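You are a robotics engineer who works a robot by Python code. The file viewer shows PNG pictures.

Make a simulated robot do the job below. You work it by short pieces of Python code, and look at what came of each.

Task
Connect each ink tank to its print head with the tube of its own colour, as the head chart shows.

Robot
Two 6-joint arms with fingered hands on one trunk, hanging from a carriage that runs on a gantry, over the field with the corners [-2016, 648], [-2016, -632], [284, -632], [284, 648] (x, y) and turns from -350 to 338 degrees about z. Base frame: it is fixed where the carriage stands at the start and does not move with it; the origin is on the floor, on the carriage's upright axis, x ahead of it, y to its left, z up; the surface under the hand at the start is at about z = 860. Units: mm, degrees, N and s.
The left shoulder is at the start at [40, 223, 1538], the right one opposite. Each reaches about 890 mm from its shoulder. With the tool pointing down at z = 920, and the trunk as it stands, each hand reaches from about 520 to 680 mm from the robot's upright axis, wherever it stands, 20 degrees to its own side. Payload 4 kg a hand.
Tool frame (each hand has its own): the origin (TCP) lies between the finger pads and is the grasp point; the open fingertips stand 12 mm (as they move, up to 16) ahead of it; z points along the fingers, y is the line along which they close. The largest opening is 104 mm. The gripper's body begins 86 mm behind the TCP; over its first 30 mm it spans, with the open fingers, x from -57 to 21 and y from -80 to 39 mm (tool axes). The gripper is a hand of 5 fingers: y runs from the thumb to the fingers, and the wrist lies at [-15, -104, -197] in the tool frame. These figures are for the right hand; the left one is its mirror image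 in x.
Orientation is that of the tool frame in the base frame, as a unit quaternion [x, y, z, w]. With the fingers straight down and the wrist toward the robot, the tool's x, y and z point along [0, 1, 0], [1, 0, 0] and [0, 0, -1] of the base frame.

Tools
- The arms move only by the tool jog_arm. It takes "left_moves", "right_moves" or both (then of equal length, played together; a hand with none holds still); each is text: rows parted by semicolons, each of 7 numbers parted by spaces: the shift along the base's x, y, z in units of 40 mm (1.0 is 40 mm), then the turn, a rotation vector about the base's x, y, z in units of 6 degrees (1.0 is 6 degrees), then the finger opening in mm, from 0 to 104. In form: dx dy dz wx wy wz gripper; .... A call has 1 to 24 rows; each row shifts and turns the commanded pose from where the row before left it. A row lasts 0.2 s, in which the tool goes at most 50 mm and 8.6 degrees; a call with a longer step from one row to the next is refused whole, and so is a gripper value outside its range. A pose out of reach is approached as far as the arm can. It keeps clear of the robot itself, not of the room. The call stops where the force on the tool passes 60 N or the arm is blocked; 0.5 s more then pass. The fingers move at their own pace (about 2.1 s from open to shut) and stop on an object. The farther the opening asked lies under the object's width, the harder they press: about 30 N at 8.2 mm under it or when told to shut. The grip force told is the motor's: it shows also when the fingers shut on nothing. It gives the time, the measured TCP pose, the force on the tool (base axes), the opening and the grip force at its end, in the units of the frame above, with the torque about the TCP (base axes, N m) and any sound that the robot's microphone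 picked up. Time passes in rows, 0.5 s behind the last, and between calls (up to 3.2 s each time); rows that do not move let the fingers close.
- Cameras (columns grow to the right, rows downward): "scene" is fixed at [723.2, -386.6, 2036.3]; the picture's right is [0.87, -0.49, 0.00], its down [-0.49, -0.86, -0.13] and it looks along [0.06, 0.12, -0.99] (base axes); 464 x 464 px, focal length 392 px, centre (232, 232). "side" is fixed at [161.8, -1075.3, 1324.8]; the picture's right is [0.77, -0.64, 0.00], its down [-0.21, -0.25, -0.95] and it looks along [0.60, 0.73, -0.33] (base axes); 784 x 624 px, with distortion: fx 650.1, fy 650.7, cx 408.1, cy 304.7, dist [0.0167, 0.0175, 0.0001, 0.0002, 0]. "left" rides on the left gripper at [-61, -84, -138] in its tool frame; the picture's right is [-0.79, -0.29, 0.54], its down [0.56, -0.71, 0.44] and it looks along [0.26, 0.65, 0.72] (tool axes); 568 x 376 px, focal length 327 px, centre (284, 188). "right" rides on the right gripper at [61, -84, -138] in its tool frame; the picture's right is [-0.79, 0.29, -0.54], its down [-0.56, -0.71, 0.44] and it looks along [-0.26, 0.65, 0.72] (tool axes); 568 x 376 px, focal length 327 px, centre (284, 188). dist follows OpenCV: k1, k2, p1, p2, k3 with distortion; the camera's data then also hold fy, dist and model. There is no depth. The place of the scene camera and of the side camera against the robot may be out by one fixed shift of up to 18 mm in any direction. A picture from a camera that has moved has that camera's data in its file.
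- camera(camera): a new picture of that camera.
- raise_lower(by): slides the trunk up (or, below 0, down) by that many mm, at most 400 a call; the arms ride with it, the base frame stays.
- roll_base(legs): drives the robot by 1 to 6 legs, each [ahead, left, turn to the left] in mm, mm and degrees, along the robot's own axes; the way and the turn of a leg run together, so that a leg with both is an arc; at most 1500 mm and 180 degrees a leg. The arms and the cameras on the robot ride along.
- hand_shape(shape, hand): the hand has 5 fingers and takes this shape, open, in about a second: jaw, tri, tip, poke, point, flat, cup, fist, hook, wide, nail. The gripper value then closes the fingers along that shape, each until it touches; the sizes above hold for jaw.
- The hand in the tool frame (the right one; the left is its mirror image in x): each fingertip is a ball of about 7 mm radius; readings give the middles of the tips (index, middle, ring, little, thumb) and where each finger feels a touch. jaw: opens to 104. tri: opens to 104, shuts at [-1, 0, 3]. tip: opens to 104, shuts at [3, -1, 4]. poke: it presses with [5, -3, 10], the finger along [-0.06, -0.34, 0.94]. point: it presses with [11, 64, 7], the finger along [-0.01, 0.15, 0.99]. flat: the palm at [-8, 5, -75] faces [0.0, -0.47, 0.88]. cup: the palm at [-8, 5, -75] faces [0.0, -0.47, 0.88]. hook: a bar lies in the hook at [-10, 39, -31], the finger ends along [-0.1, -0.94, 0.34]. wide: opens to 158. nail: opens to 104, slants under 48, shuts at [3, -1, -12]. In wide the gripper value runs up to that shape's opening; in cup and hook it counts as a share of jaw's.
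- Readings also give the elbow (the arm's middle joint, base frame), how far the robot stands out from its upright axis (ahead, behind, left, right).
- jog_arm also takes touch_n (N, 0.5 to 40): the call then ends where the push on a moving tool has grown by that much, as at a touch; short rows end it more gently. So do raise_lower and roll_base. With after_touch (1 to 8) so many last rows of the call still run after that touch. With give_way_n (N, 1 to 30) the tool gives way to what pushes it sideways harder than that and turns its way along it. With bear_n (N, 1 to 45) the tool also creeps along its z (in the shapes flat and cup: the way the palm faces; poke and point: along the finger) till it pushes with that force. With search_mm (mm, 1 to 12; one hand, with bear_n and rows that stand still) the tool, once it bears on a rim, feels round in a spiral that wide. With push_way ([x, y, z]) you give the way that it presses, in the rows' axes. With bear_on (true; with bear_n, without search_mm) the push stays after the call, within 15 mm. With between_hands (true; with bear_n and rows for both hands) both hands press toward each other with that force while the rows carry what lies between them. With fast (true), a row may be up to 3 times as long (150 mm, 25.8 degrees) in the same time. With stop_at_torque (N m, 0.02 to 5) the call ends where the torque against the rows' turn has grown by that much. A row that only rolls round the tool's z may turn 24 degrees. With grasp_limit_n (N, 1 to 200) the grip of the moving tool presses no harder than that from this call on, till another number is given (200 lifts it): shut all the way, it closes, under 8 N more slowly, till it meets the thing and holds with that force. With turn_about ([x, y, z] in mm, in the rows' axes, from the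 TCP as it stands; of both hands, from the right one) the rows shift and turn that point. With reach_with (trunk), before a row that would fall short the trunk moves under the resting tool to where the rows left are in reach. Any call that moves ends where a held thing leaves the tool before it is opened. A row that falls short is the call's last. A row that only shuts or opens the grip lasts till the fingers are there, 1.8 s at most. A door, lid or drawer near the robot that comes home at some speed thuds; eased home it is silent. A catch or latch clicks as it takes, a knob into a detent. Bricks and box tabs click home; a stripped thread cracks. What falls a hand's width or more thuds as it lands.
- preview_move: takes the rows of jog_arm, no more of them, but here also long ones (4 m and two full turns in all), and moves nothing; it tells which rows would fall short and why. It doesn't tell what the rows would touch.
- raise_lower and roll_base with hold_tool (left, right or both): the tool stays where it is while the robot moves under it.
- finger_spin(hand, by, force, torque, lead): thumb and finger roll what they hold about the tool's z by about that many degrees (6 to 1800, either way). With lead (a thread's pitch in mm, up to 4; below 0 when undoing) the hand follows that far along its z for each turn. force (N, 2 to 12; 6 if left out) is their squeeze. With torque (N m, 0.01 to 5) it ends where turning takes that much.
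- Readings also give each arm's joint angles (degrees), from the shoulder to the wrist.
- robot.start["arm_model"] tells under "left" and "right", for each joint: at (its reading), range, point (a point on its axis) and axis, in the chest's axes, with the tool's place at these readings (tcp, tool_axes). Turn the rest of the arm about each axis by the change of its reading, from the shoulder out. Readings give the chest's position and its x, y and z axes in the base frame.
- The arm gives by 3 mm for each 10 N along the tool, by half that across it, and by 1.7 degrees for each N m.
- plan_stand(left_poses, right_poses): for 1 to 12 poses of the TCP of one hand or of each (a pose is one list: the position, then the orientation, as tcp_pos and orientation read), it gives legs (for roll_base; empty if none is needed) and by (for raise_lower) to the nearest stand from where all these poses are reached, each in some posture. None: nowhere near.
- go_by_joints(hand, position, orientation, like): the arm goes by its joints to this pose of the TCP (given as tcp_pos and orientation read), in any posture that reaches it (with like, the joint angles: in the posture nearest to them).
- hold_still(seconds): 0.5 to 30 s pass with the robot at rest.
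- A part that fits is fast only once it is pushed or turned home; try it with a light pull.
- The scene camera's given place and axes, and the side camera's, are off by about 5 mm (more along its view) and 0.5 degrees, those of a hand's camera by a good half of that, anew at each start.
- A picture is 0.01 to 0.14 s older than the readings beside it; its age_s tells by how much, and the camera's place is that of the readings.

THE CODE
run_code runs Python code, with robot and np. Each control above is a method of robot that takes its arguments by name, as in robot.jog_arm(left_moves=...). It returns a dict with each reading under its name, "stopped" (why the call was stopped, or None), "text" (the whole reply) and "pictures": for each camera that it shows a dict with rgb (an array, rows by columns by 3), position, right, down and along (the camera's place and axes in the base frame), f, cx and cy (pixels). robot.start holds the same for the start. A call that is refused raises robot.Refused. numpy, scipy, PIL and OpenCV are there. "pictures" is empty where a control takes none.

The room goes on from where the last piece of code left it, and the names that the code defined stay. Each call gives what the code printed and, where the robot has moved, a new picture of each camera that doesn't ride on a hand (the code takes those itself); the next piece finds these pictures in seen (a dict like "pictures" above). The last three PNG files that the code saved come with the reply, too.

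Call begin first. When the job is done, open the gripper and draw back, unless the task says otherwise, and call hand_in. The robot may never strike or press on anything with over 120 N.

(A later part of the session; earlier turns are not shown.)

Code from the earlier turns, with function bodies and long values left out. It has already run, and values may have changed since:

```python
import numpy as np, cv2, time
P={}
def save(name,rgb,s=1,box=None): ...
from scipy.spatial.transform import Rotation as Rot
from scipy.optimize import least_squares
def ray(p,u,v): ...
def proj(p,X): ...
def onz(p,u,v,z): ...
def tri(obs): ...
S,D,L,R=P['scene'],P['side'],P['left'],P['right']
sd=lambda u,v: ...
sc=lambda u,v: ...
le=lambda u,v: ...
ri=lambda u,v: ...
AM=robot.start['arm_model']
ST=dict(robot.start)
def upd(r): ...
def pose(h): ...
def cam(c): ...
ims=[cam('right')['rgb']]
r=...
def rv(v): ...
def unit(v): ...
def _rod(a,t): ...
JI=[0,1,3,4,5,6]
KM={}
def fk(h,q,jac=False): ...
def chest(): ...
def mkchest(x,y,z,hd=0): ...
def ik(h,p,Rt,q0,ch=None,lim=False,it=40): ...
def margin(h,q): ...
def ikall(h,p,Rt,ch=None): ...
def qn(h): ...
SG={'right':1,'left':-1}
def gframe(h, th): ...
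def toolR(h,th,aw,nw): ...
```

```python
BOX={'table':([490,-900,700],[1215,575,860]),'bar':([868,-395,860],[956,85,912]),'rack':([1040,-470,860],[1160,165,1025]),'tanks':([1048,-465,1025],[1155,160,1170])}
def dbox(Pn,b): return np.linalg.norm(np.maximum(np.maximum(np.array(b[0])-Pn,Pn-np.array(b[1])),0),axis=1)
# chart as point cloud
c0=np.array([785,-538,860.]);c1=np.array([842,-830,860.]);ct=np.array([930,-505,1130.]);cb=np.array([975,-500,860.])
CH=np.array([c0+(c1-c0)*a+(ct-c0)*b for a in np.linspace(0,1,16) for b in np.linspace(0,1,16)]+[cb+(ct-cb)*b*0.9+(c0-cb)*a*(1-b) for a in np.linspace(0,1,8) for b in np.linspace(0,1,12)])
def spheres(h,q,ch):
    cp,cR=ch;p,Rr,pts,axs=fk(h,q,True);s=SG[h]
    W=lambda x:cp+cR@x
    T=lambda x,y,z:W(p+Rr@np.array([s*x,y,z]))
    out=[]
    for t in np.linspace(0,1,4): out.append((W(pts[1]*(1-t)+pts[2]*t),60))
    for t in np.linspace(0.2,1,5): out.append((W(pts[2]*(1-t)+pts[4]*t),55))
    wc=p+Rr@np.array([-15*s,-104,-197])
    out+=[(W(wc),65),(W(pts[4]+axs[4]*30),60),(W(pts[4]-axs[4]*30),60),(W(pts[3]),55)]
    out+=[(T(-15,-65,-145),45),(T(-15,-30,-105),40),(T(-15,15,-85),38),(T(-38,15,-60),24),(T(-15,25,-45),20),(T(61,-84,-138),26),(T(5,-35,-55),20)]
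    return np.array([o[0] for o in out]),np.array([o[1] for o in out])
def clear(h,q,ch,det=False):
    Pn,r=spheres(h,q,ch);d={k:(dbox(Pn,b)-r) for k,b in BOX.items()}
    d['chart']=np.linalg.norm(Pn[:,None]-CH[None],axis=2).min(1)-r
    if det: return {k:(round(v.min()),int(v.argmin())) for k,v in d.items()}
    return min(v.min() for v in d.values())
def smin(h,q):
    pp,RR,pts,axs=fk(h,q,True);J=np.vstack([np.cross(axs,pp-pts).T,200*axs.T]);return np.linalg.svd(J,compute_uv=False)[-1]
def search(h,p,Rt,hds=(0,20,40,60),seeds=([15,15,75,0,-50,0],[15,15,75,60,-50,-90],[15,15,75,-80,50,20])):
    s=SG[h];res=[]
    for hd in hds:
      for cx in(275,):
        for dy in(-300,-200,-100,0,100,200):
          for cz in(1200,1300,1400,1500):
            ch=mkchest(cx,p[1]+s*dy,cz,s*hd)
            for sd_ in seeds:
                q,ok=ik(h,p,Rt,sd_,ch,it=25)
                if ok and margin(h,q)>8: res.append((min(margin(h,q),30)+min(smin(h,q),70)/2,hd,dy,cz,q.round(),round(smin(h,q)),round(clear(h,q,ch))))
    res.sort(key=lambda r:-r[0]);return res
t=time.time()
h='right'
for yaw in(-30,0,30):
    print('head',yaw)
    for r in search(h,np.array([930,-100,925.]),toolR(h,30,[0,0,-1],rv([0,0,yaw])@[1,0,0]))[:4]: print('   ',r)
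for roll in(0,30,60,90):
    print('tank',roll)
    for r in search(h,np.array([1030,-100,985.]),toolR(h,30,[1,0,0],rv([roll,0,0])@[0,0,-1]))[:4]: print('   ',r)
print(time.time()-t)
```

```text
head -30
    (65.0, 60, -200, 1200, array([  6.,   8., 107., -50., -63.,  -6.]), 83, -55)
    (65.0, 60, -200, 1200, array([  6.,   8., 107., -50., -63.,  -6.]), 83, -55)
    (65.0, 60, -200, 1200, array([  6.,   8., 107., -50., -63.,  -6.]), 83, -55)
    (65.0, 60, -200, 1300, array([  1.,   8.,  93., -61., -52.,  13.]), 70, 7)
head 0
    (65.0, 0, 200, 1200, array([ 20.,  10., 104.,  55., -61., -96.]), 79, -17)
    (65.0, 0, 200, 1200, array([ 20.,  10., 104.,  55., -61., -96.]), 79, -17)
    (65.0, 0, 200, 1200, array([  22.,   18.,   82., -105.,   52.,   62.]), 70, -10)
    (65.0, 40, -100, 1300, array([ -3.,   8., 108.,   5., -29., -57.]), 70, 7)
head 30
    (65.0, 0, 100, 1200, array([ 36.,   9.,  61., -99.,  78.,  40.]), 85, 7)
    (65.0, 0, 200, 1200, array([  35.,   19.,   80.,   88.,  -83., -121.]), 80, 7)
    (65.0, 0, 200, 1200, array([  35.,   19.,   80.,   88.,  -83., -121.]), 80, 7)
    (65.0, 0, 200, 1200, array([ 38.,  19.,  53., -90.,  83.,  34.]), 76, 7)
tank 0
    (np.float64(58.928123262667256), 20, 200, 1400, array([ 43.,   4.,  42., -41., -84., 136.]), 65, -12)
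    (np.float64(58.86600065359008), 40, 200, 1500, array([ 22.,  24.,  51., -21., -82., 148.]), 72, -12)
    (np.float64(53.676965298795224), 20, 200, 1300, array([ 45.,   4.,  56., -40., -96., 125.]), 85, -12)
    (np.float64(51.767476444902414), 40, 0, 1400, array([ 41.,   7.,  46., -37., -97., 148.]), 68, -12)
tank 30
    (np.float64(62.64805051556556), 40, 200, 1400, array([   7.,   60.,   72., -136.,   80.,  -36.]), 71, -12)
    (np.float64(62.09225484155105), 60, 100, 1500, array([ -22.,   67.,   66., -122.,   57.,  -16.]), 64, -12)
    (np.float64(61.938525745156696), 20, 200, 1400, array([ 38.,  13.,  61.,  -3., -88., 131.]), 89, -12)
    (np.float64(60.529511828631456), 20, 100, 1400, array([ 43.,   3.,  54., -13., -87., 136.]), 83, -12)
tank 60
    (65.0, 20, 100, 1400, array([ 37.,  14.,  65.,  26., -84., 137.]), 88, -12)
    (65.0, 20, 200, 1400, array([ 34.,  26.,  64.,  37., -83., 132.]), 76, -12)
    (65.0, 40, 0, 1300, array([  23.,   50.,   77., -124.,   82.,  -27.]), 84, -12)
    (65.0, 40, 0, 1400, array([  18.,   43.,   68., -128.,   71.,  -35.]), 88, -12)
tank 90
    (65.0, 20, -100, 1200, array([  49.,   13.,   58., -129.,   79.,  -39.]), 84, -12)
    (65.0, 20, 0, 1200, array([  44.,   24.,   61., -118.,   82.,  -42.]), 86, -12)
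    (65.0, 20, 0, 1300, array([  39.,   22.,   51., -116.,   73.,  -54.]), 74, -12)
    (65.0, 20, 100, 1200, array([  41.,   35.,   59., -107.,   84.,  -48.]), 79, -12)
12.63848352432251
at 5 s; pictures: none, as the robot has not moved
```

```python
GR={'left':104,'right':17}
def rows_to(p0,R0,p1,R1,g,step=36,rot=6.5,n=None):
    d=p1-p0;w=np.degrees(Rot.from_matrix(R1@R0.T).as_rotvec())
    n=n or max(1,int(np.ceil(max(np.linalg.norm(d)/step,np.linalg.norm(w)/rot))))
    return [np.r_[d/n/40,w/n/6,g] for _ in range(n)]
def fmt(rows): return '; '.join(' '.join(f'{x:.5f}' for x in r) for r in rows)
def brief(h,r=None):
    r=r or ST
    ex=[l for l in r['text'].split('\n') if any(w in l.lower() for w in('touch','sound','click','stop','short','heard','felt','sank','thud','slip'))]
    print(h,'p',np.array(r[h+'_tcp_pos']),'F',r.get(h+'_mean force',r[h+'_force']),'w',r[h+'_grip_width'],'gf',r[h+'_grip_force'],'q',np.array(r[h+'_joint angles'])[JI].round(),'| stop:',r['stopped'],ex)
def pathcheck(h,wps,q=None,ch=None,start=None):
    ch=ch or chest();q=qn(h) if q is None else q;p0,R0=start or pose(h);mm=999;cl=999;sm=999
    for p1,R1 in wps:
        d=p1-p0;w=Rot.from_matrix(R1@R0.T).as_rotvec();n=max(1,int(np.ceil(max(np.linalg.norm(d)/30,np.degrees(np.linalg.norm(w))/6))))
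        for i in range(1,n+1):
            q,ok=ik(h,p0+d*i/n,Rot.from_rotvec(w*i/n).as_matrix()@R0,q,ch)
            if not ok: return dict(ok=False,m=-99,cl=cl,sm=0,q=q)
            mm=min(mm,margin(h,q));cl=min(cl,clear(h,q,ch));sm=min(sm,smin(h,q))
        p0,R0=p1,R1
    return dict(ok=mm>0.5,m=round(mm),cl=round(cl),sm=round(sm),q=q.round())
def jog(h,rows,**kw):
    for i in range(0,len(rows),24):
        r=upd(robot.jog_arm(**{h+'_moves':fmt(rows[i:i+24])},**kw))
        if r['stopped']: break
    return r
def move(h,p=None,Rt=None,g=None,step=36,rot=6.5,check=True,mincl=-5,v=True,**kw):
    p0,R0=pose(h);p=p0 if p is None else np.array(p,float);Rt=R0 if Rt is None else Rt
    if g is not None: GR[h]=g
    if check:
        c=pathcheck(h,[(p,Rt)])
        if not c['ok'] or c['cl']<mincl: raise Exception('path '+str(c))
    r=jog(h,rows_to(p0,R0,p,Rt,GR[h],step,rot),**kw)
    if v or r['stopped']: brief(h,r)
    return r
def err(h,p,Rt):
    p0,R0=pose(h);return p0-p,np.degrees(Rot.from_matrix(R0@Rt.T).as_rotvec())
def grip(h,g,n=1,**kw):
    GR[h]=g;r=jog(h,[np.r_[np.zeros(6),g]]*n,**kw);brief(h,r);return r
print(ikall('left',np.array([520,200,1120.]),pose('left')[1]))
print(pathcheck('left',[(np.array([600,60,1100.]),pose('left')[1])]))
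print(robot.preview_move(left_moves='0 0 3 0 0 0 104')['text'])
r=upd(robot.raise_lower(by=80)); brief('left')
r=upd(robot.hand_shape(shape='tip',hand='left'))
```

```text
[array([  9.87, -14.44, 105.67, -13.77, -77.97,  -3.89])]
{'ok': np.False_, 'm': -7, 'cl': 170, 'sm': 88, 'q': array([  22.,  -13.,   85.,  166.,   70., -179.])}
left hand would fall short: row 1 (row 1: joint 4, 6 at its end (1 is at the shoulder); short by 71.0 mm and 1.0 degrees; the last pose is in reach with the trunk moved by -600.0 mm; with reach_with the robot looks for a place from which the rows are in reach)
left fingertips at the last pose, as now bent (base frame): [[679.0, 32.0, 1098.0], [680.0, 53.0, 1097.0], [680.0, 74.0, 1101.0], [676.0, 98.0, 1119.0], [562.0, 42.0, 1099.0]]
left p [ 619.8   44.2 1059.6] F [-0.07, 0.09, 0.04] w 103.6 gf 0.1 q [  28.  -11.   54.  164.   46. -170.] | stop: None []
at 8 s; pictures: scene, side
```

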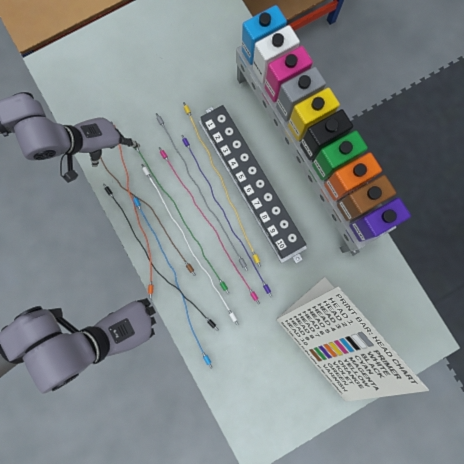

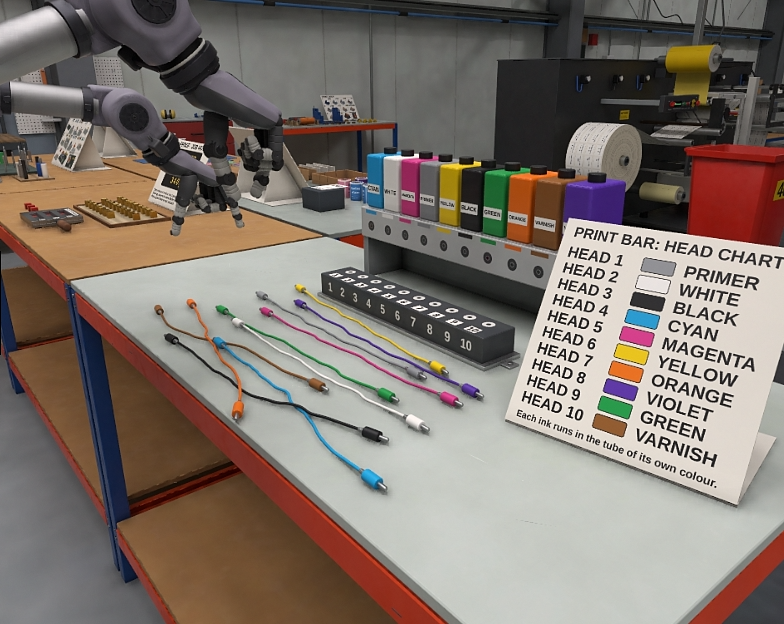

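```python
R0=np.array([[0,1,0],[1,0,0],[0,0,-1.]]).T
def quat(Rm): return [float(x) for x in Rot.from_matrix(Rm).as_quat()]
def q7(q): return [float(q[0]),float(q[1]),0.0]+[float(x) for x in q[2:]]
def gbj(h,p,Rt,q):
    r=upd(robot.go_by_joints(hand=h,position=[float(x) for x in p],orientation=quat(Rt),like=q7(q)));brief(h,r);return r
r=gbj('left',[512,330,1170],R0,[6,16,106,15,-75,5])
print(r['text'])
grip('left',17)
print(ST['left_fingertips'])
```

```text
left p [ 511.3  329.  1168.8] F [0.3, 0.4, 0.0] w 99.0 gf 0.1 q [  6.  12. 105.  10. -73.   3.] | stop: None []
clock: 11.4
left_tcp_pos: [511.3, 329.0, 1168.8]
left_orientation: [0.707, 0.707, 0.001, 0.002]
left_force: [0.3, 0.4, 0.0]
left_torque: [-0.02, -0.03, 0.02]
left_grip_width: 99.0
left_grip_force: 0.1
left_shape: tip
left_fingertips: [[-11.9, 57.5, 3.1], [9.7, -3.7, -46.7], [25.8, -7.5, -54.0], [42.0, -10.6, -62.0], [0.2, -60.0, 2.2]]
left_joint angles: [5.9, 11.7, 0.0, 104.9, 10.5, -73.3, 3.3]
left_elbow: [103.3, 293.4, 1285.3]
right_tcp_pos: [511.6, -353.4, 1186.3]
right_orientation: [0.707, 0.707, 0.0, 0.0]
right_force: [-0.5, -0.5, -0.1]
right_torque: [0.01, -0.01, 0.02]
right_grip_width: 16.6
right_grip_force: 0.0
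right_shape: tip
right_fingertips: [[7.1, 13.4, 3.8], [-10.6, -4.0, -47.0], [-25.6, -6.8, -54.6], [-42.5, -10.3, -62.7], [-0.2, -16.4, 3.2]]
right_joint angles: [6.4, 16.7, 0.0, 106.1, 14.8, -74.9, 4.7]
right_elbow: [105.8, -323.5, 1294.9]
trunk travel left (down, up): [-791.0, 9.0]
robot x, y, heading: [-0.0, 1.0, -0.1]
stands out: [578.0, 94.0, 392.0, 415.0]
chest position: [-0.5, -0.1, 1616.5]
chest axes: [[1.0, 0.0, -0.0001], [0.0, 1.0, 0.0], [0.0001, 0.0, 1.0]]
left p [ 511.2  329.1 1168.8] F [0.12, 0.0, -0.01] w 17.4 gf 0.0 q [  6.  12. 105.  10. -73.   3.] | stop: None []
[[-6.4, 8.4, 3.7], [10.1, -3.7, -47.6], [26.2, -6.8, -56.5], [42.0, -10.6, -62.0], [-0.1, -13.5, 1.8]]
at 14 s; pictures: scene, side
```

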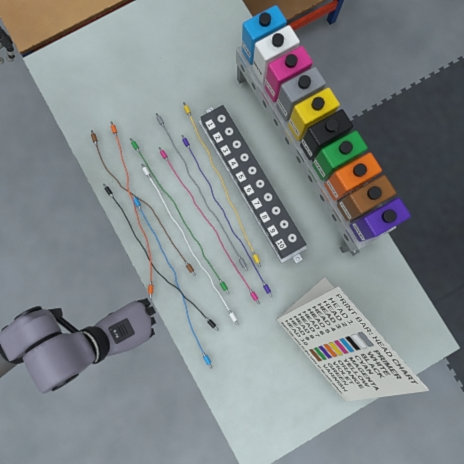

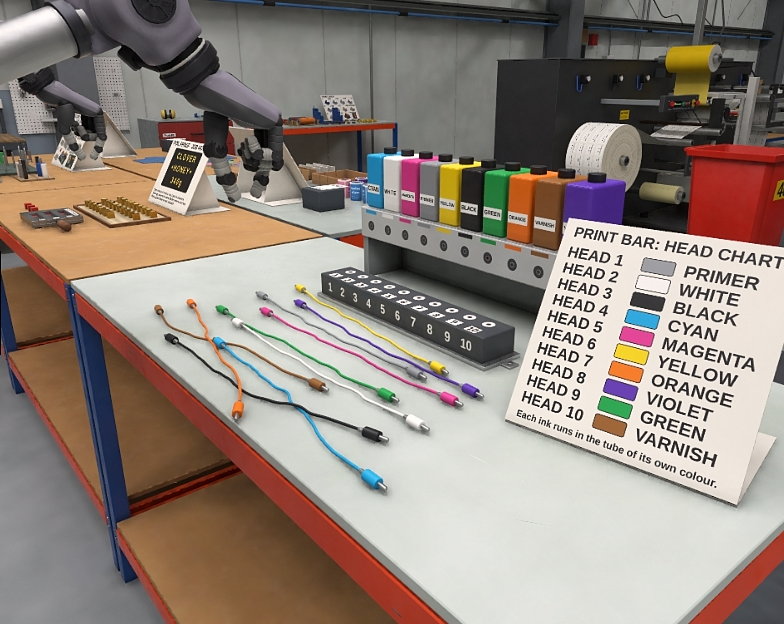

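```python
def stand():
    x,y,hd=ST['robot x, y, heading'];return np.array([x,y,ST['chest position'][2],hd],float)
def basecheck(a,b,qs=None):
    cl=999
    for t in np.linspace(0,1,12):
        c=a*(1-t)+b*t;ch=mkchest(*c)
        for h in('left','right'):
            q=qn(h) if qs is None or h not in qs else qs[h]
            cl=min(cl,clear(h,q,ch))
            tp=ch[0]+ch[1]@fk(h,q)[0]
            cl=min(cl,min(dbox(tp[None],bb)[0] for bb in BOX.values())-15,np.linalg.norm(CH-tp,axis=1).min()-20)
    return cl
def base(x=None,y=None,z=None,hd=None,mincl=25,turnfirst=False):
    a=stand();b=np.array([a[i] if v is None else v for i,v in enumerate((x,y,z,hd))],float)
    seq=[]
    if b[2]>a[2]+5: seq.append('z')
    seq+=['t','xy'] if turnfirst else ['xy','t']
    if b[2]<a[2]-5: seq.append('z')
    c=a.copy()
    for s_ in seq:
        n=c.copy();idx={'z':[2],'t':[3],'xy':[0,1]}[s_];n[idx]=b[idx]
        cl=basecheck(c,n)
        if cl<mincl: raise Exception(f'base path {s_} clearance {cl}')
        c=n
    for s_ in seq:
        a=stand();r=None
        if s_=='z': r=upd(robot.raise_lower(by=float(b[2]-a[2])))
        elif s_=='t' and abs(b[3]-a[3])>1: r=upd(robot.roll_base(legs=[[0,0,float(b[3]-a[3])]]))
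        elif s_=='xy' and np.linalg.norm(b[:2]-a[:2])>5:
            d=rv([0,0,-a[3]])@np.r_[b[:2]-a[:2],0];r=upd(robot.roll_base(legs=[[float(d[0]),float(d[1]),0]]))
        if r and r['stopped']: raise Exception('base stopped '+r['text'])
    print('stand',stand())
move('right',[500,-200,1186]);move('left',[500,200,1186])
base(x=200,y=-150,z=1480)
print(ST['text'])
CAL=[]
a=cam('left');b=cam('right');CAL+=[a,b]
save('a.png',np.vstack([a['rgb'],b['rgb']]),2)
```

```text
right p [ 503.9 -215.9 1185.8] F [0.2, -0.1, -0.3] w 16.6 gf 0.1 q [  7. -12. 108. -10. -78.  -4.] | stop: None ["right hand out of reach, approached as far as the arm can: row 5 (row 5: the arm would meet the robot's body; short by 16.0 mm and 0.0 degrees)"]
left p [ 500.8  215.8 1185.2] F [0.5, -0.1, 0.1] w 17.7 gf 0.0 q [  6. -11. 109. -10. -77.  -4.] | stop: None ["left hand out of reach, approached as far as the arm can: row 4 (row 4: the arm would meet the robot's body; short by 16.0 mm and 0.0 degrees)"]
stand [ 204.  -151.5 1480.2   -0.3]
clock: 20.6
left_tcp_pos: [702.7, 62.8, 1047.5]
left_orientation: [0.709, 0.705, 0.001, 0.001]
left_force: [-0.6, -0.3, 0.1]
left_torque: [-0.02, 0.0, 0.01]
left_grip_width: 17.7
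left_grip_force: 0.1
left_shape: tip
left_fingertips: [[-7.5, 14.7, 4.1], [10.1, -3.7, -47.6], [26.3, -6.7, -54.0], [42.0, -10.6, -62.0], [0.1, -16.4, 4.0]]
left_joint angles: [6.0, -11.2, 0.0, 108.5, -9.8, -76.9, -3.7]
left_elbow: [308.5, 3.8, 1148.6]
right_tcp_pos: [703.8, -368.8, 1048.3]
right_orientation: [0.709, 0.705, 0.0, 0.0]
right_force: [0.5, -0.1, 0.0]
right_torque: [-0.05, -0.01, 0.01]
right_grip_width: 16.6
right_grip_force: 0.0
right_shape: tip
right_fingertips: [[7.1, 13.4, 3.8], [-10.6, -4.0, -47.0], [-25.6, -6.8, -54.6], [-42.5, -10.3, -62.7], [-0.2, -16.4, 3.2]]
right_joint angles: [6.4, -11.4, 0.0, 108.1, -10.1, -77.2, -3.6]
right_elbow: [309.0, -307.0, 1149.3]
trunk travel left (down, up): [-651.0, 149.0]
robot x, y, heading: [204.0, -151.5, -0.3]
stands out: [545.0, 94.0, 288.0, 288.0]
chest position: [201.2, -152.6, 1480.2]
chest axes: [[1.0, -0.0046, -0.0001], [0.0046, 1.0, 0.0], [0.0001, 0.0, 1.0]]
at 21 s; pictures: scene, side, a.png
```

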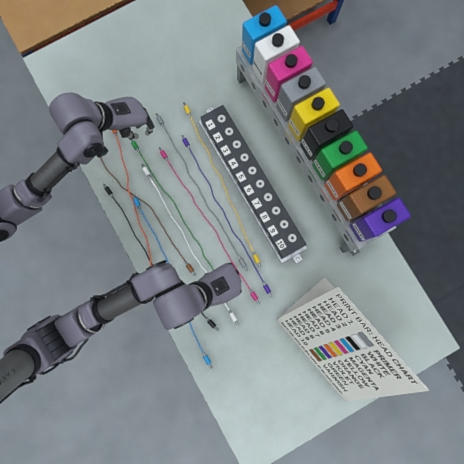

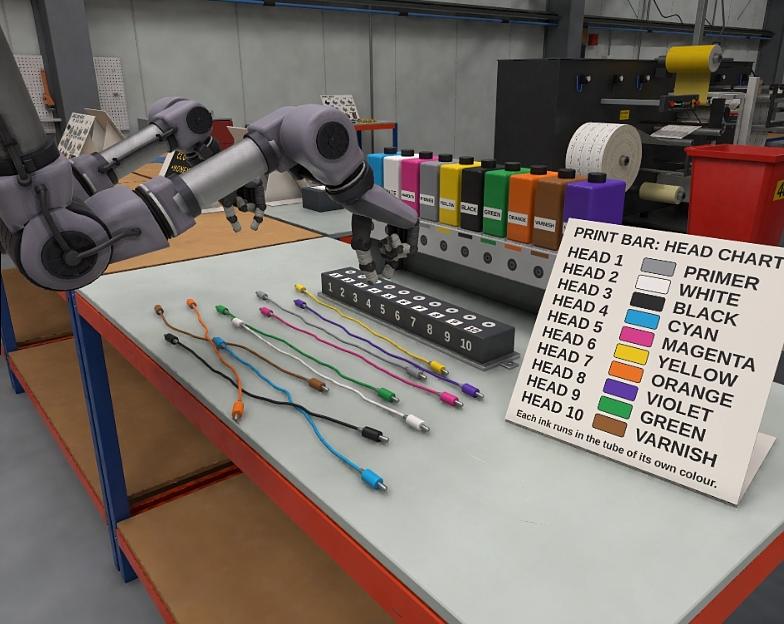

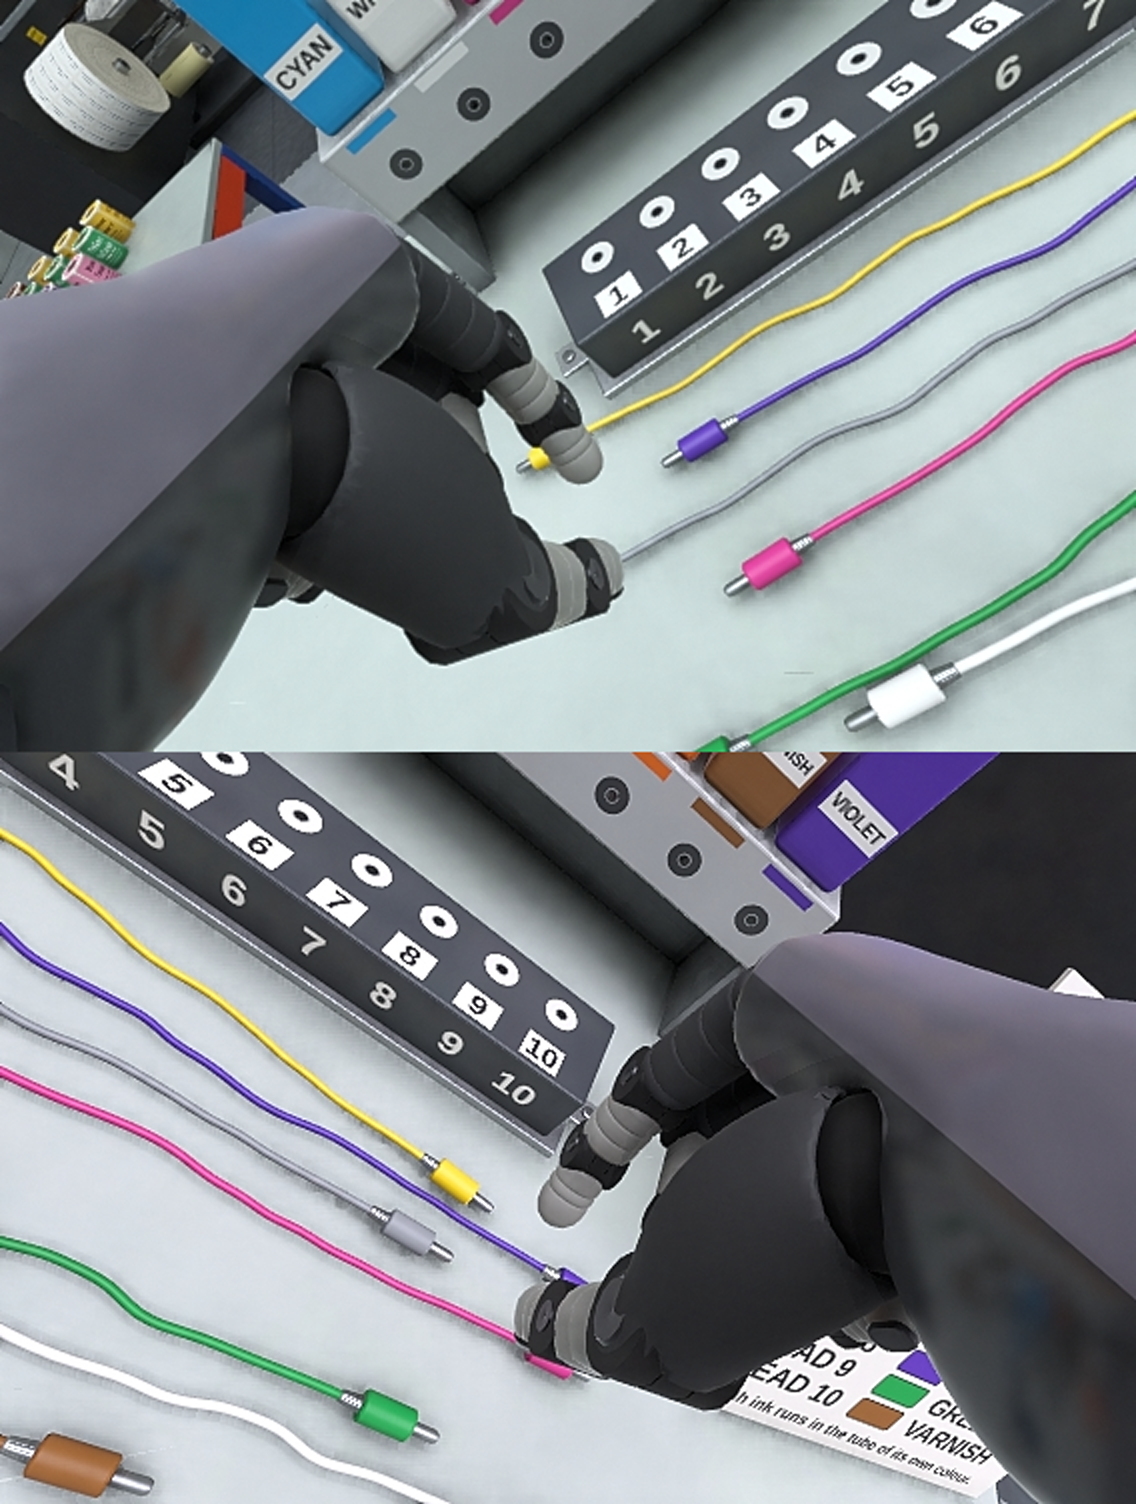

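```python
def pathcheck(h,wps,q=None,ch=None,start=None):
    ch=ch or chest();q=qn(h) if q is None else q;p0,R0_=start or pose(h);mm=999;cl=999;sm=999;j2=999
    for p1,R1 in wps:
        d=p1-p0;w=Rot.from_matrix(R1@R0_.T).as_rotvec();n=max(1,int(np.ceil(max(np.linalg.norm(d)/30,np.degrees(np.linalg.norm(w))/6))))
        for i in range(1,n+1):
            q,ok=ik(h,p0+d*i/n,Rot.from_rotvec(w*i/n).as_matrix()@R0_,q,ch)
            if not ok: return dict(ok=False,m=-99,cl=cl,sm=0,j2=j2,q=q)
            mm=min(mm,margin(h,q));cl=min(cl,clear(h,q,ch));sm=min(sm,smin(h,q));j2=min(j2,q[1])
        p0,R0_=p1,R1
    return dict(ok=bool(mm>0.5),m=round(mm),cl=round(cl),sm=round(sm),j2=round(j2),q=q.round())
HEAD=np.array([[930,55-46.2*i,912] for i in range(10)],float)
TANK=np.array([[1042,127-62.2*i,985] for i in range(10)],float)
def nomcam(h,p,Rt):
    s=SG[h]
    return dict(position=p+Rt@[61*s,-84,-138],right=Rt@[-.79,.29*s,-.54*s],down=Rt@[-.56*s,-.71,.44],along=Rt@[-.26*s,.65,.72],f=326.6,cx=284.,cy=188.)
def visible(h,uv):
    uv=np.atleast_2d(uv);u=uv[:,0] if h=='right' else 568-uv[:,0];v=uv[:,1]
    poly=np.array([[5,5],[563,5],[563,112],[430,80],[370,92],[300,150],[258,225],[250,290],[290,330],[300,371],[5,371]],np.float32)
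    return np.array([cv2.pointPolygonTest(poly,(float(a),float(b)),True)>8 for a,b in zip(u,v)])
rng=np.random.default_rng(1)
def views(h,n,yr):
    k=0;s=SG[h]
    for it in range(3000):
        p=np.array([rng.uniform(760,920),rng.uniform(*yr),rng.uniform(970,1100)])
        Rt=rv([s*rng.uniform(-45,45),rng.uniform(-35,10),s*rng.uniform(-35,45)])@R0
        c=nomcam(h,p,Rt)
        if visible(h,proj(c,HEAD)).sum()<3 or visible(h,proj(c,TANK)).sum()<2: continue
        q,ok=ik(h,p,Rt,qn(h))
        if not ok or margin(h,q)<8: continue
        pc=pathcheck(h,[(p,Rt)])
        if pc['ok'] and pc['cl']>35 and pc['sm']>25 and pc['q'][1]>-5 and pc['j2']>-12:
            move(h,p,Rt,v=False);print(err(h,p,Rt));robot.hold_still(seconds=0.5);CAL.append(cam(h));k+=1
            if k==n: break
move('left',[640,260,1100])
base(y=50,x=260,z=1460)
views('right',7,(-260,-40))
save('a.png',np.vstack([np.hstack([c['rgb'] for c in CAL[-6:-3]]),np.hstack([c['rgb'] for c in CAL[-3:]])]))
```

```text
left p [ 640.9  258.5 1101.5] F [0.2, 0.6, -1.1] w 17.7 gf 0.0 q [-12.  47. 123.  32. -67.  26.] | stop: None []
stand [ 258.8   54.9 1461.1   -0.4]
(array([ 0.55, -0.21, -1.05]), array([-0.01, -0.51, -0.08]))
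(array([ 0.03, -0.79,  1.45]), array([0.2 , 0.31, 0.52]))
(array([ 0.13, -0.72,  0.62]), array([-0.19,  0.02, -0.15]))
(array([0.09, 1.66, 0.12]), array([ 0.01, -0.08, -0.32]))
(array([-0.15,  1.04, -0.44]), array([-0.12,  0.04,  0.39]))
(array([-0.33, -1.25, -0.26]), array([-0.05,  0.16, -0.37]))
(array([0.64, 2.49, 0.79]), array([0.55, 0.14, 0.08]))
at 41 s; pictures: scene, side, a.png
```

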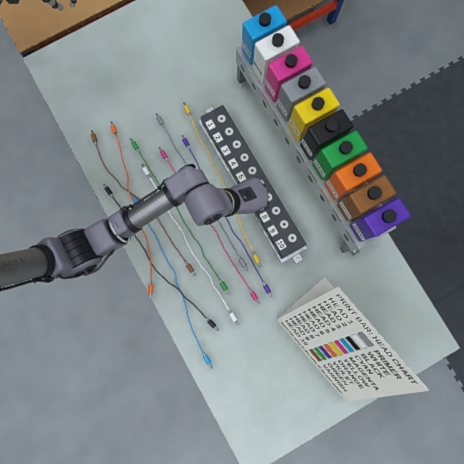

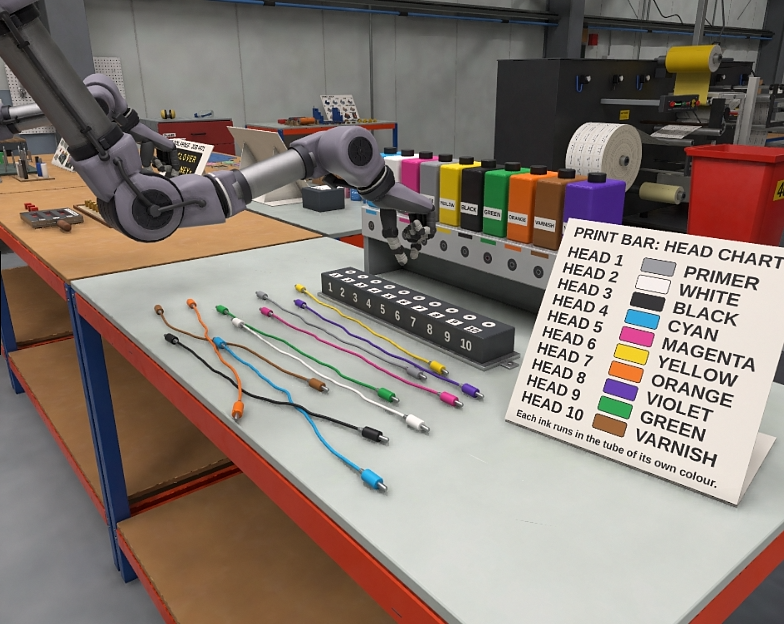

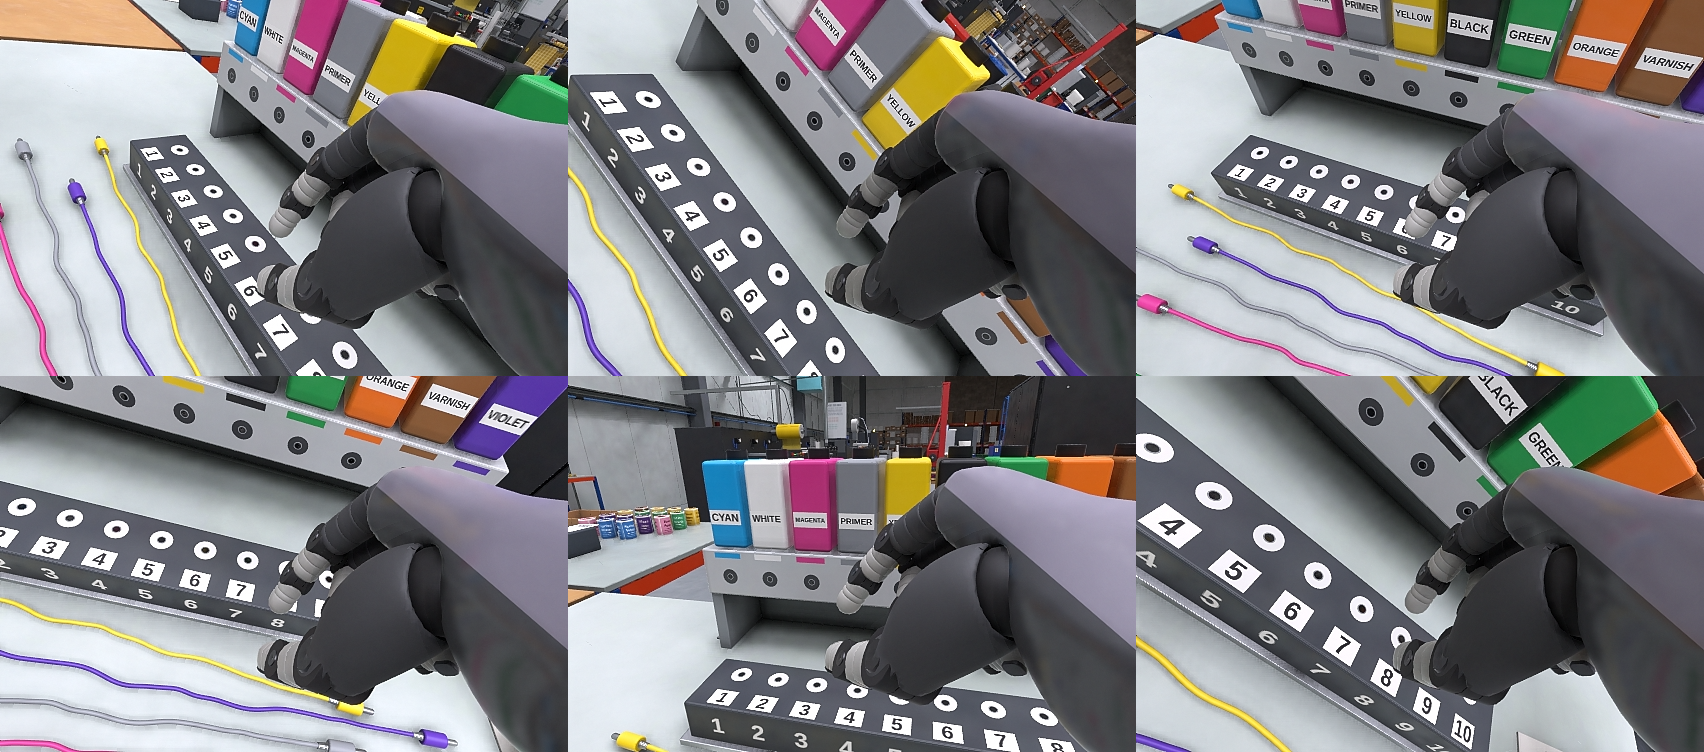

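```python
def parkpose(h):
    cp,cR=chest();s=SG[h];return cp+cR@np.array([430,-s*400,-340.]),cR@R0
move('right',pose('right')[0]+[-80,0,60])
print(pathcheck('right',[parkpose('right')]))
move('right',*parkpose('right'))
base(y=-340)
views('left',8,(-250,-40))
save('a.png',np.vstack([np.hstack([c['rgb'] for c in CAL[-6:-3]]),np.hstack([c['rgb'] for c in CAL[-3:]])]))
```

```text
right p [ 792.4 -231.6 1076.8] F [-0.3, 1.2, 0.4] w 16.6 gf 0.1 q [ 11.  -1. 109.  -5. -78.  -5.] | stop: None []
{'ok': True, 'm': 15, 'cl': 212, 'sm': 32, 'j2': 4, 'q': array([-13.,  54., 129.,  34., -69.,  33.])}
right p [ 684.8 -350.5 1123.9] F [0.2, 0.5, 0.4] w 16.6 gf 0.1 q [-14.  56. 129.  34. -68.  34.] | stop: None []
stand [ 256.7 -330.  1460.6   -0.7]
(array([-1.17,  1.62,  0.55]), array([-0.07,  0.15, -0.15]))
(array([-0.07, -0.17,  0.75]), array([ 0.3 , -0.07,  0.28]))
(array([ 1.11,  1.96, -0.08]), array([0.23, 0.31, 0.02]))
(array([ 0.36, -0.16,  0.  ]), array([-0.24, -0.06,  0.08]))
(array([-0.21, -2.79, -1.71]), array([-0.11, -0.25, -0.39]))
(array([0.57, 1.8 , 1.1 ]), array([ 0.32, -0.25,  0.41]))
(array([ 0.04, -0.37, -0.51]), array([-0.3 ,  0.1 , -0.26]))
(array([-0.38,  1.56,  1.03]), array([-0.23,  0.14,  0.19]))
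at 70 s; pictures: scene, side, a.png
```

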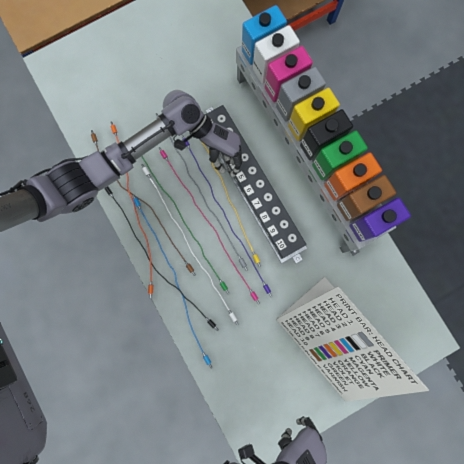

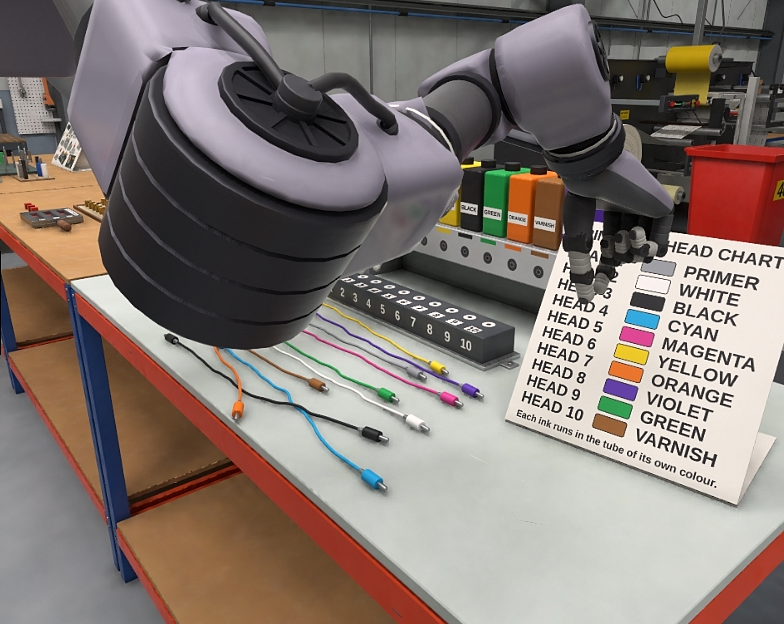

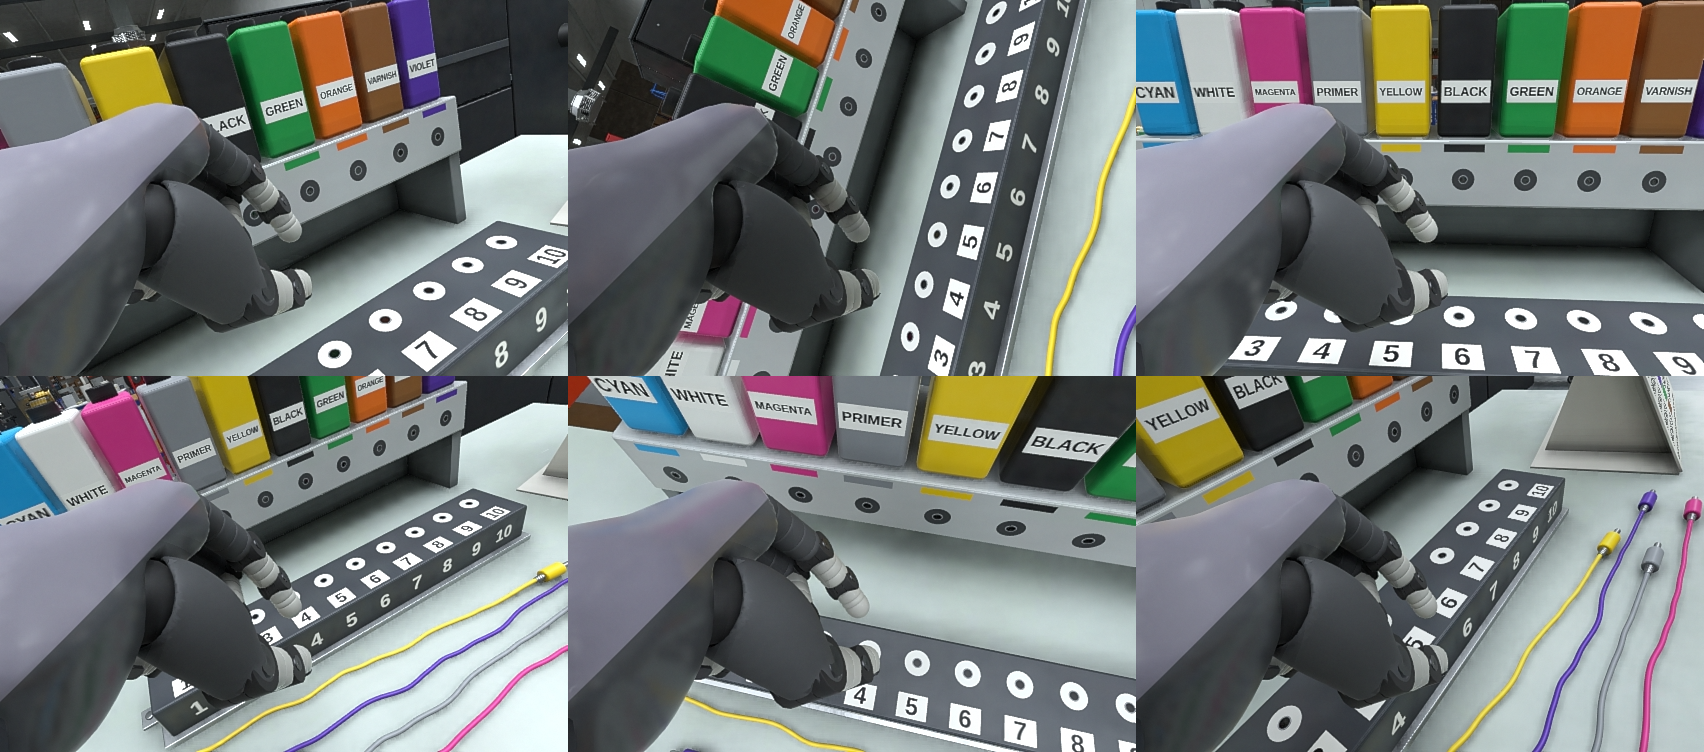

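```python
CORR={'left':np.zeros(6),'right':np.zeros(6)}
def cc(p,x=None):
    if 'hand' not in p: return p
    x=CORR[p['hand']] if x is None else x
    M=np.c_[p['right'],p['down'],p['along']];u,_,vt=np.linalg.svd(M);M=u@vt
    q=dict(p);q['position']=p['position']+M@x[:3];M2=M@rv(x[3:6]);q['right'],q['down'],q['along']=M2.T;q.pop('hand');q['h']=p['hand'];return q
def rect(p,c,e1,e2,half=25,res=0.25,half2=None):
    half2=half2 or half
    g1=np.arange(-half,half+1e-6,res);g2=np.arange(-half2,half2+1e-6,res);A,B=np.meshgrid(g1,g2)
    X=np.array(c)+A.reshape(-1,1)*np.array(e1,float)+B.reshape(-1,1)*np.array(e2,float)
    uv=(proj(p,X)-0.5).reshape(A.shape+(2,)).astype(np.float32)
    return cv2.remap(p['rgb'],uv[...,0],uv[...,1],cv2.INTER_CUBIC)
EH=([0,-1,0],[-1,0,0]);ET=([0,-1,0],[0,0,-1])
def ringt(kind,res=0.25,Rr=12):
    g=np.arange(-15.5,15.51,res);A,B=np.meshgrid(g,g);r=np.hypot(A,B)
    t=np.clip((Rr-r)/0.8+.5,0,1)
    if kind=='h': t=t-np.clip((4.3-r)/0.8+.5,0,1)
    else: t=1-t
    return t.astype(np.float32)
def findring(p,c,kind,half=28):
    e1,e2=EH if kind=='h' else ET
    im=rect(p,c,e1,e2,half).astype(np.float32).mean(2);t=ringt(kind)
    m=cv2.matchTemplate(im,t,cv2.TM_CCOEFF_NORMED);_,s,_,(i,j)=cv2.minMaxLoc(m)
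    if i in(0,m.shape[1]-1) or j in(0,m.shape[0]-1): return None,0
    sub=lambda a,b,c_:0.5*(a-c_)/(a-2*b+c_)
    di=sub(*m[j,i-1:i+2]);dj=sub(*m[j-1:j+2,i]);o=(m.shape[0]-1)/2
    return c+np.array(e1)*(i+di-o)*.25+np.array(e2)*(j+dj-o)*.25,s
def gather():
    O=[]
    for k,p0 in enumerate(CAL):
        p=cc(p0)
        for kind,Pts,off in(('h',HEAD,0),('t',TANK,10)):
            uv=proj(p,Pts);vis=visible(p0['hand'],uv)&((Pts-p['position'])@p['along']>50)
            for i in np.where(vis)[0]:
                X,s=findring(p,Pts[i],kind)
                if s>0.85: O.append((k,i+off,proj(p,X),s))
    return O
for rep in range(2):
    O=gather();print(len(O))
    def res(x):
        cs=[cc(p,x[:6] if p['hand']=='left' else x[6:12]) for p in CAL];X=x[12:].reshape(20,3)
        return np.r_[np.concatenate([proj(cs[k],X[i])-uv for k,i,uv,s in O]),x[:12]/np.tile([3,3,3,.4,.4,.4],2)*.4,(X-np.r_[HEAD,TANK]).ravel()*0.003]
    sol=least_squares(res,np.r_[CORR['left'],CORR['right'],HEAD.ravel(),TANK.ravel()],loss='soft_l1',f_scale=0.7)
    x=sol.x;CORR['left']=x[:6];CORR['right']=x[6:12];HEAD=x[12:42].reshape(10,3);TANK=x[42:].reshape(10,3)
    e=res(x)[:2*len(O)].reshape(-1,2);print('rms',np.sqrt((e**2).mean()))
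print(CORR);print(HEAD);print(TANK)
for k in range(len(CAL)):
    m=np.array([o[0]==k for o in O]);print(k,m.sum(),e[m].mean(0),e[m].std(0))
p=cc(CAL[8]);p2=cc(CAL[-6])
save('a.png',np.hstack([rect(p,HEAD[4],*EH,25,0.1),rect(p,TANK[4],*ET,25,0.1),rect(cc(CAL[-4]),TANK[6],*ET,25,0.1)]))
```

```text
113
rms 0.34706102437633635
149
rms 0.39027405825168054
{'left': array([ 0.76, -3.23, -4.5 , -0.18,  0.3 , -0.04]), 'right': array([-2.6 ,  2.39,  2.07, -0.01, -0.36, -0.26])}
[[ 932.05   44.66  915.14]
 [ 931.73   -1.24  915.43]
 [ 931.79  -47.09  915.25]
 [ 931.58  -93.34  915.54]
 [ 931.78 -139.11  915.57]
 [ 931.63 -184.94  915.89]
 [ 931.83 -230.79  915.8 ]
 [ 932.23 -276.76  915.59]
 [ 932.7  -322.93  915.09]
 [ 932.82 -368.34  915.25]]
[[1047.59  120.23  987.24]
 [1044.15   55.02  989.41]
 [1043.99   -7.06  989.28]
 [1043.52  -68.97  989.59]
 [1043.86 -130.91  989.27]
 [1043.98 -192.93  989.17]
 [1043.97 -254.74  989.49]
 [1044.19 -316.66  989.47]
 [1044.48 -378.61  989.32]
 [1044.16 -439.43  989.43]]
0 7 [0.03 0.21] [0.29 0.15]
1 7 [ 0.74 -0.21] [0.21 0.18]
2 11 [-0.09  0.43] [0.23 0.12]
3 6 [ 0.05 -0.17] [0.06 0.12]
4 12 [-0.71  0.24] [0.18 0.14]
5 10 [-0.32 -0.19] [0.09 0.11]
6 11 [ 0.35 -0.07] [0.26 0.3 ]
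7 6 [ 0.43 -0.42] [0.21 0.23]
8 6 [ 0.08 -0.05] [0.21 0.11]
9 10 [0.19 0.16] [0.31 0.3 ]
10 9 [-0.31 -0.75] [0.13 0.17]
11 9 [0.32 0.42] [0.1  0.42]
12 9 [-0.2   0.02] [0.19 0.06]
13 8 [-0.65  0.02] [0.22 0.24]
14 12 [-0.02 -0.02] [0.16 0.13]
15 8 [ 0.23 -0.14] [0.13 0.17]
16 8 [0.4  0.07] [0.2  0.12]
at 70 s; pictures: a.png
```

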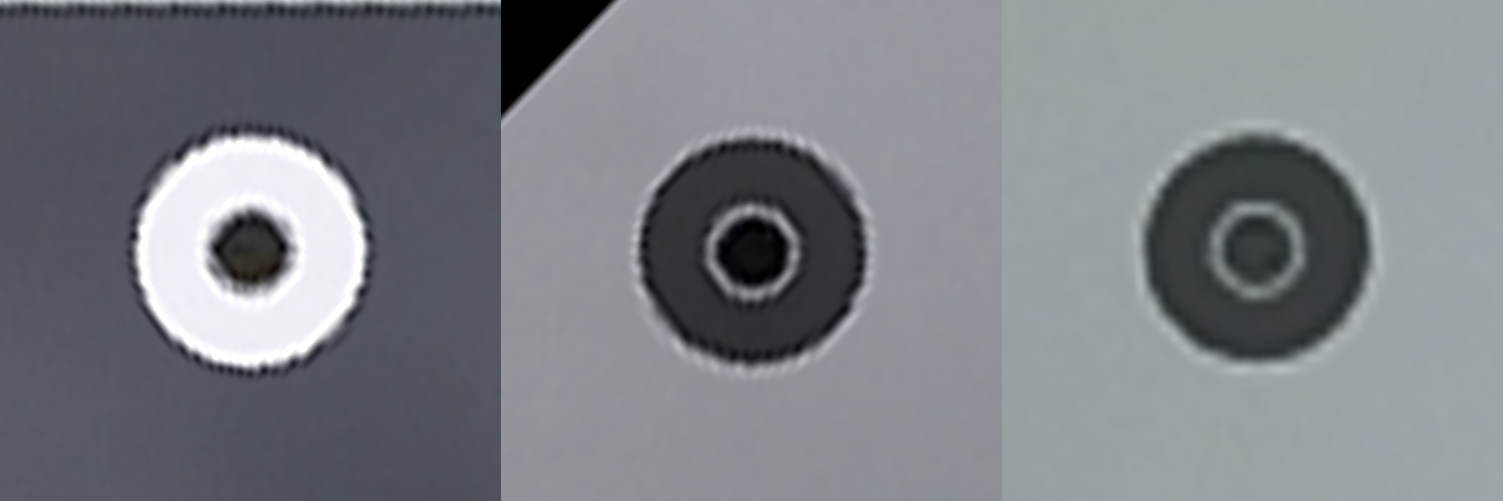

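```python
def model(y):
    hh=np.array([[y[0]+y[3]*(i-4.5),y[1]-y[2]*(i-4.5),y[4]] for i in range(10)])
    tt=np.array([[y[5]+y[8]*(i-4.5),y[6]-y[7]*(i-4.5),y[9]] for i in range(10)])
    return np.r_[hh,tt]
TANK[0]=TANK[1]+[0,62,0]
O=gather();nv=len(CAL)
def res(x):
    cs=[]
    for k,p in enumerate(CAL):
        d=x[22+6*k:28+6*k];c=cc(p,x[:6] if p['hand']=='left' else x[6:12]);Rr=rv(d[3:])
        c['position']=p['tp']+Rr@(c['position']-p['tp'])+d[:3]
        for n in('right','down','along'): c[n]=Rr@c[n]
        cs.append(c)
    X=model(x[12:22])
    return np.r_[np.concatenate([proj(cs[k],X[i])-uv for k,i,uv,s in O])/0.15,x[:12]/np.tile([3,3,3,.3,.3,.3],2),x[22:]/np.tile([.25,.25,.25,.05,.05,.05],nv)]
sol=least_squares(res,np.r_[CORR['left'],CORR['right'],932,-162,46,0,915.5,1044,-162,62,0,989.4,np.zeros(6*nv)],loss='soft_l1',f_scale=2)
x=sol.x;print(x[:12],x[12:22],np.sqrt((res(x)[:2*len(O)]**2).mean())*.15);print(x[22:].reshape(-1,6).std(0))
print('sd',np.sqrt(np.diag(np.linalg.inv(sol.jac.T@sol.jac)))[:22])
CORR['left']=x[:6];CORR['right']=x[6:12];X=model(x[12:22]);HEAD=X[:10];TANK=X[10:]
print(HEAD[[0,-1]],TANK[[0,-1]])
# plug sizes from rectified views
pl=cc(CAL[0]);pr=cc(CAL[1])
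A=onz(pl,772/2,565/2,868.5);B=onz(pr,392/2,(1415-752)/2,868.5);C=onz(pr,72/2,(1465-752)/2,868.5);print(A,B,C)
save('a.png',np.vstack([np.hstack([rect(pl,A,*EH,40,0.125,25),rect(pr,B,*EH,40,0.125,25)]),np.hstack([rect(pr,C,*EH,40,0.125,25),rect(cc(CAL[5]),onz(pr,457/2,(1183-752)/2,868.5),*EH,40,0.125,25)])]))
```

```text
[ 1.21 -1.87 -4.81  0.07  0.28  0.   -2.15  2.19  2.33 -0.04 -0.36 -0.3 ] [ 931.95 -162.38   45.87    0.03  915.39 1043.62 -162.33   61.86    0.02  989.76] 0.04388839934426033
[0.48 0.24 0.22 0.03 0.04 0.04]
sd [0.3  0.32 0.31 0.05 0.04 0.03 0.36 0.39 0.33 0.05 0.05 0.04 0.25 0.2  0.05 0.03 0.3  0.32 0.23 0.07 0.05 0.28]
[[ 931.82   44.03  915.39]
 [ 932.08 -368.78  915.39]] [[1043.53  116.06  989.76]
 [1043.71 -440.72  989.76]]
[729.18  49.77 868.5 ] [ 693.54 -391.98  868.5 ] [ 631.13 -293.39  868.5 ]
at 70 s; pictures: a.png
```

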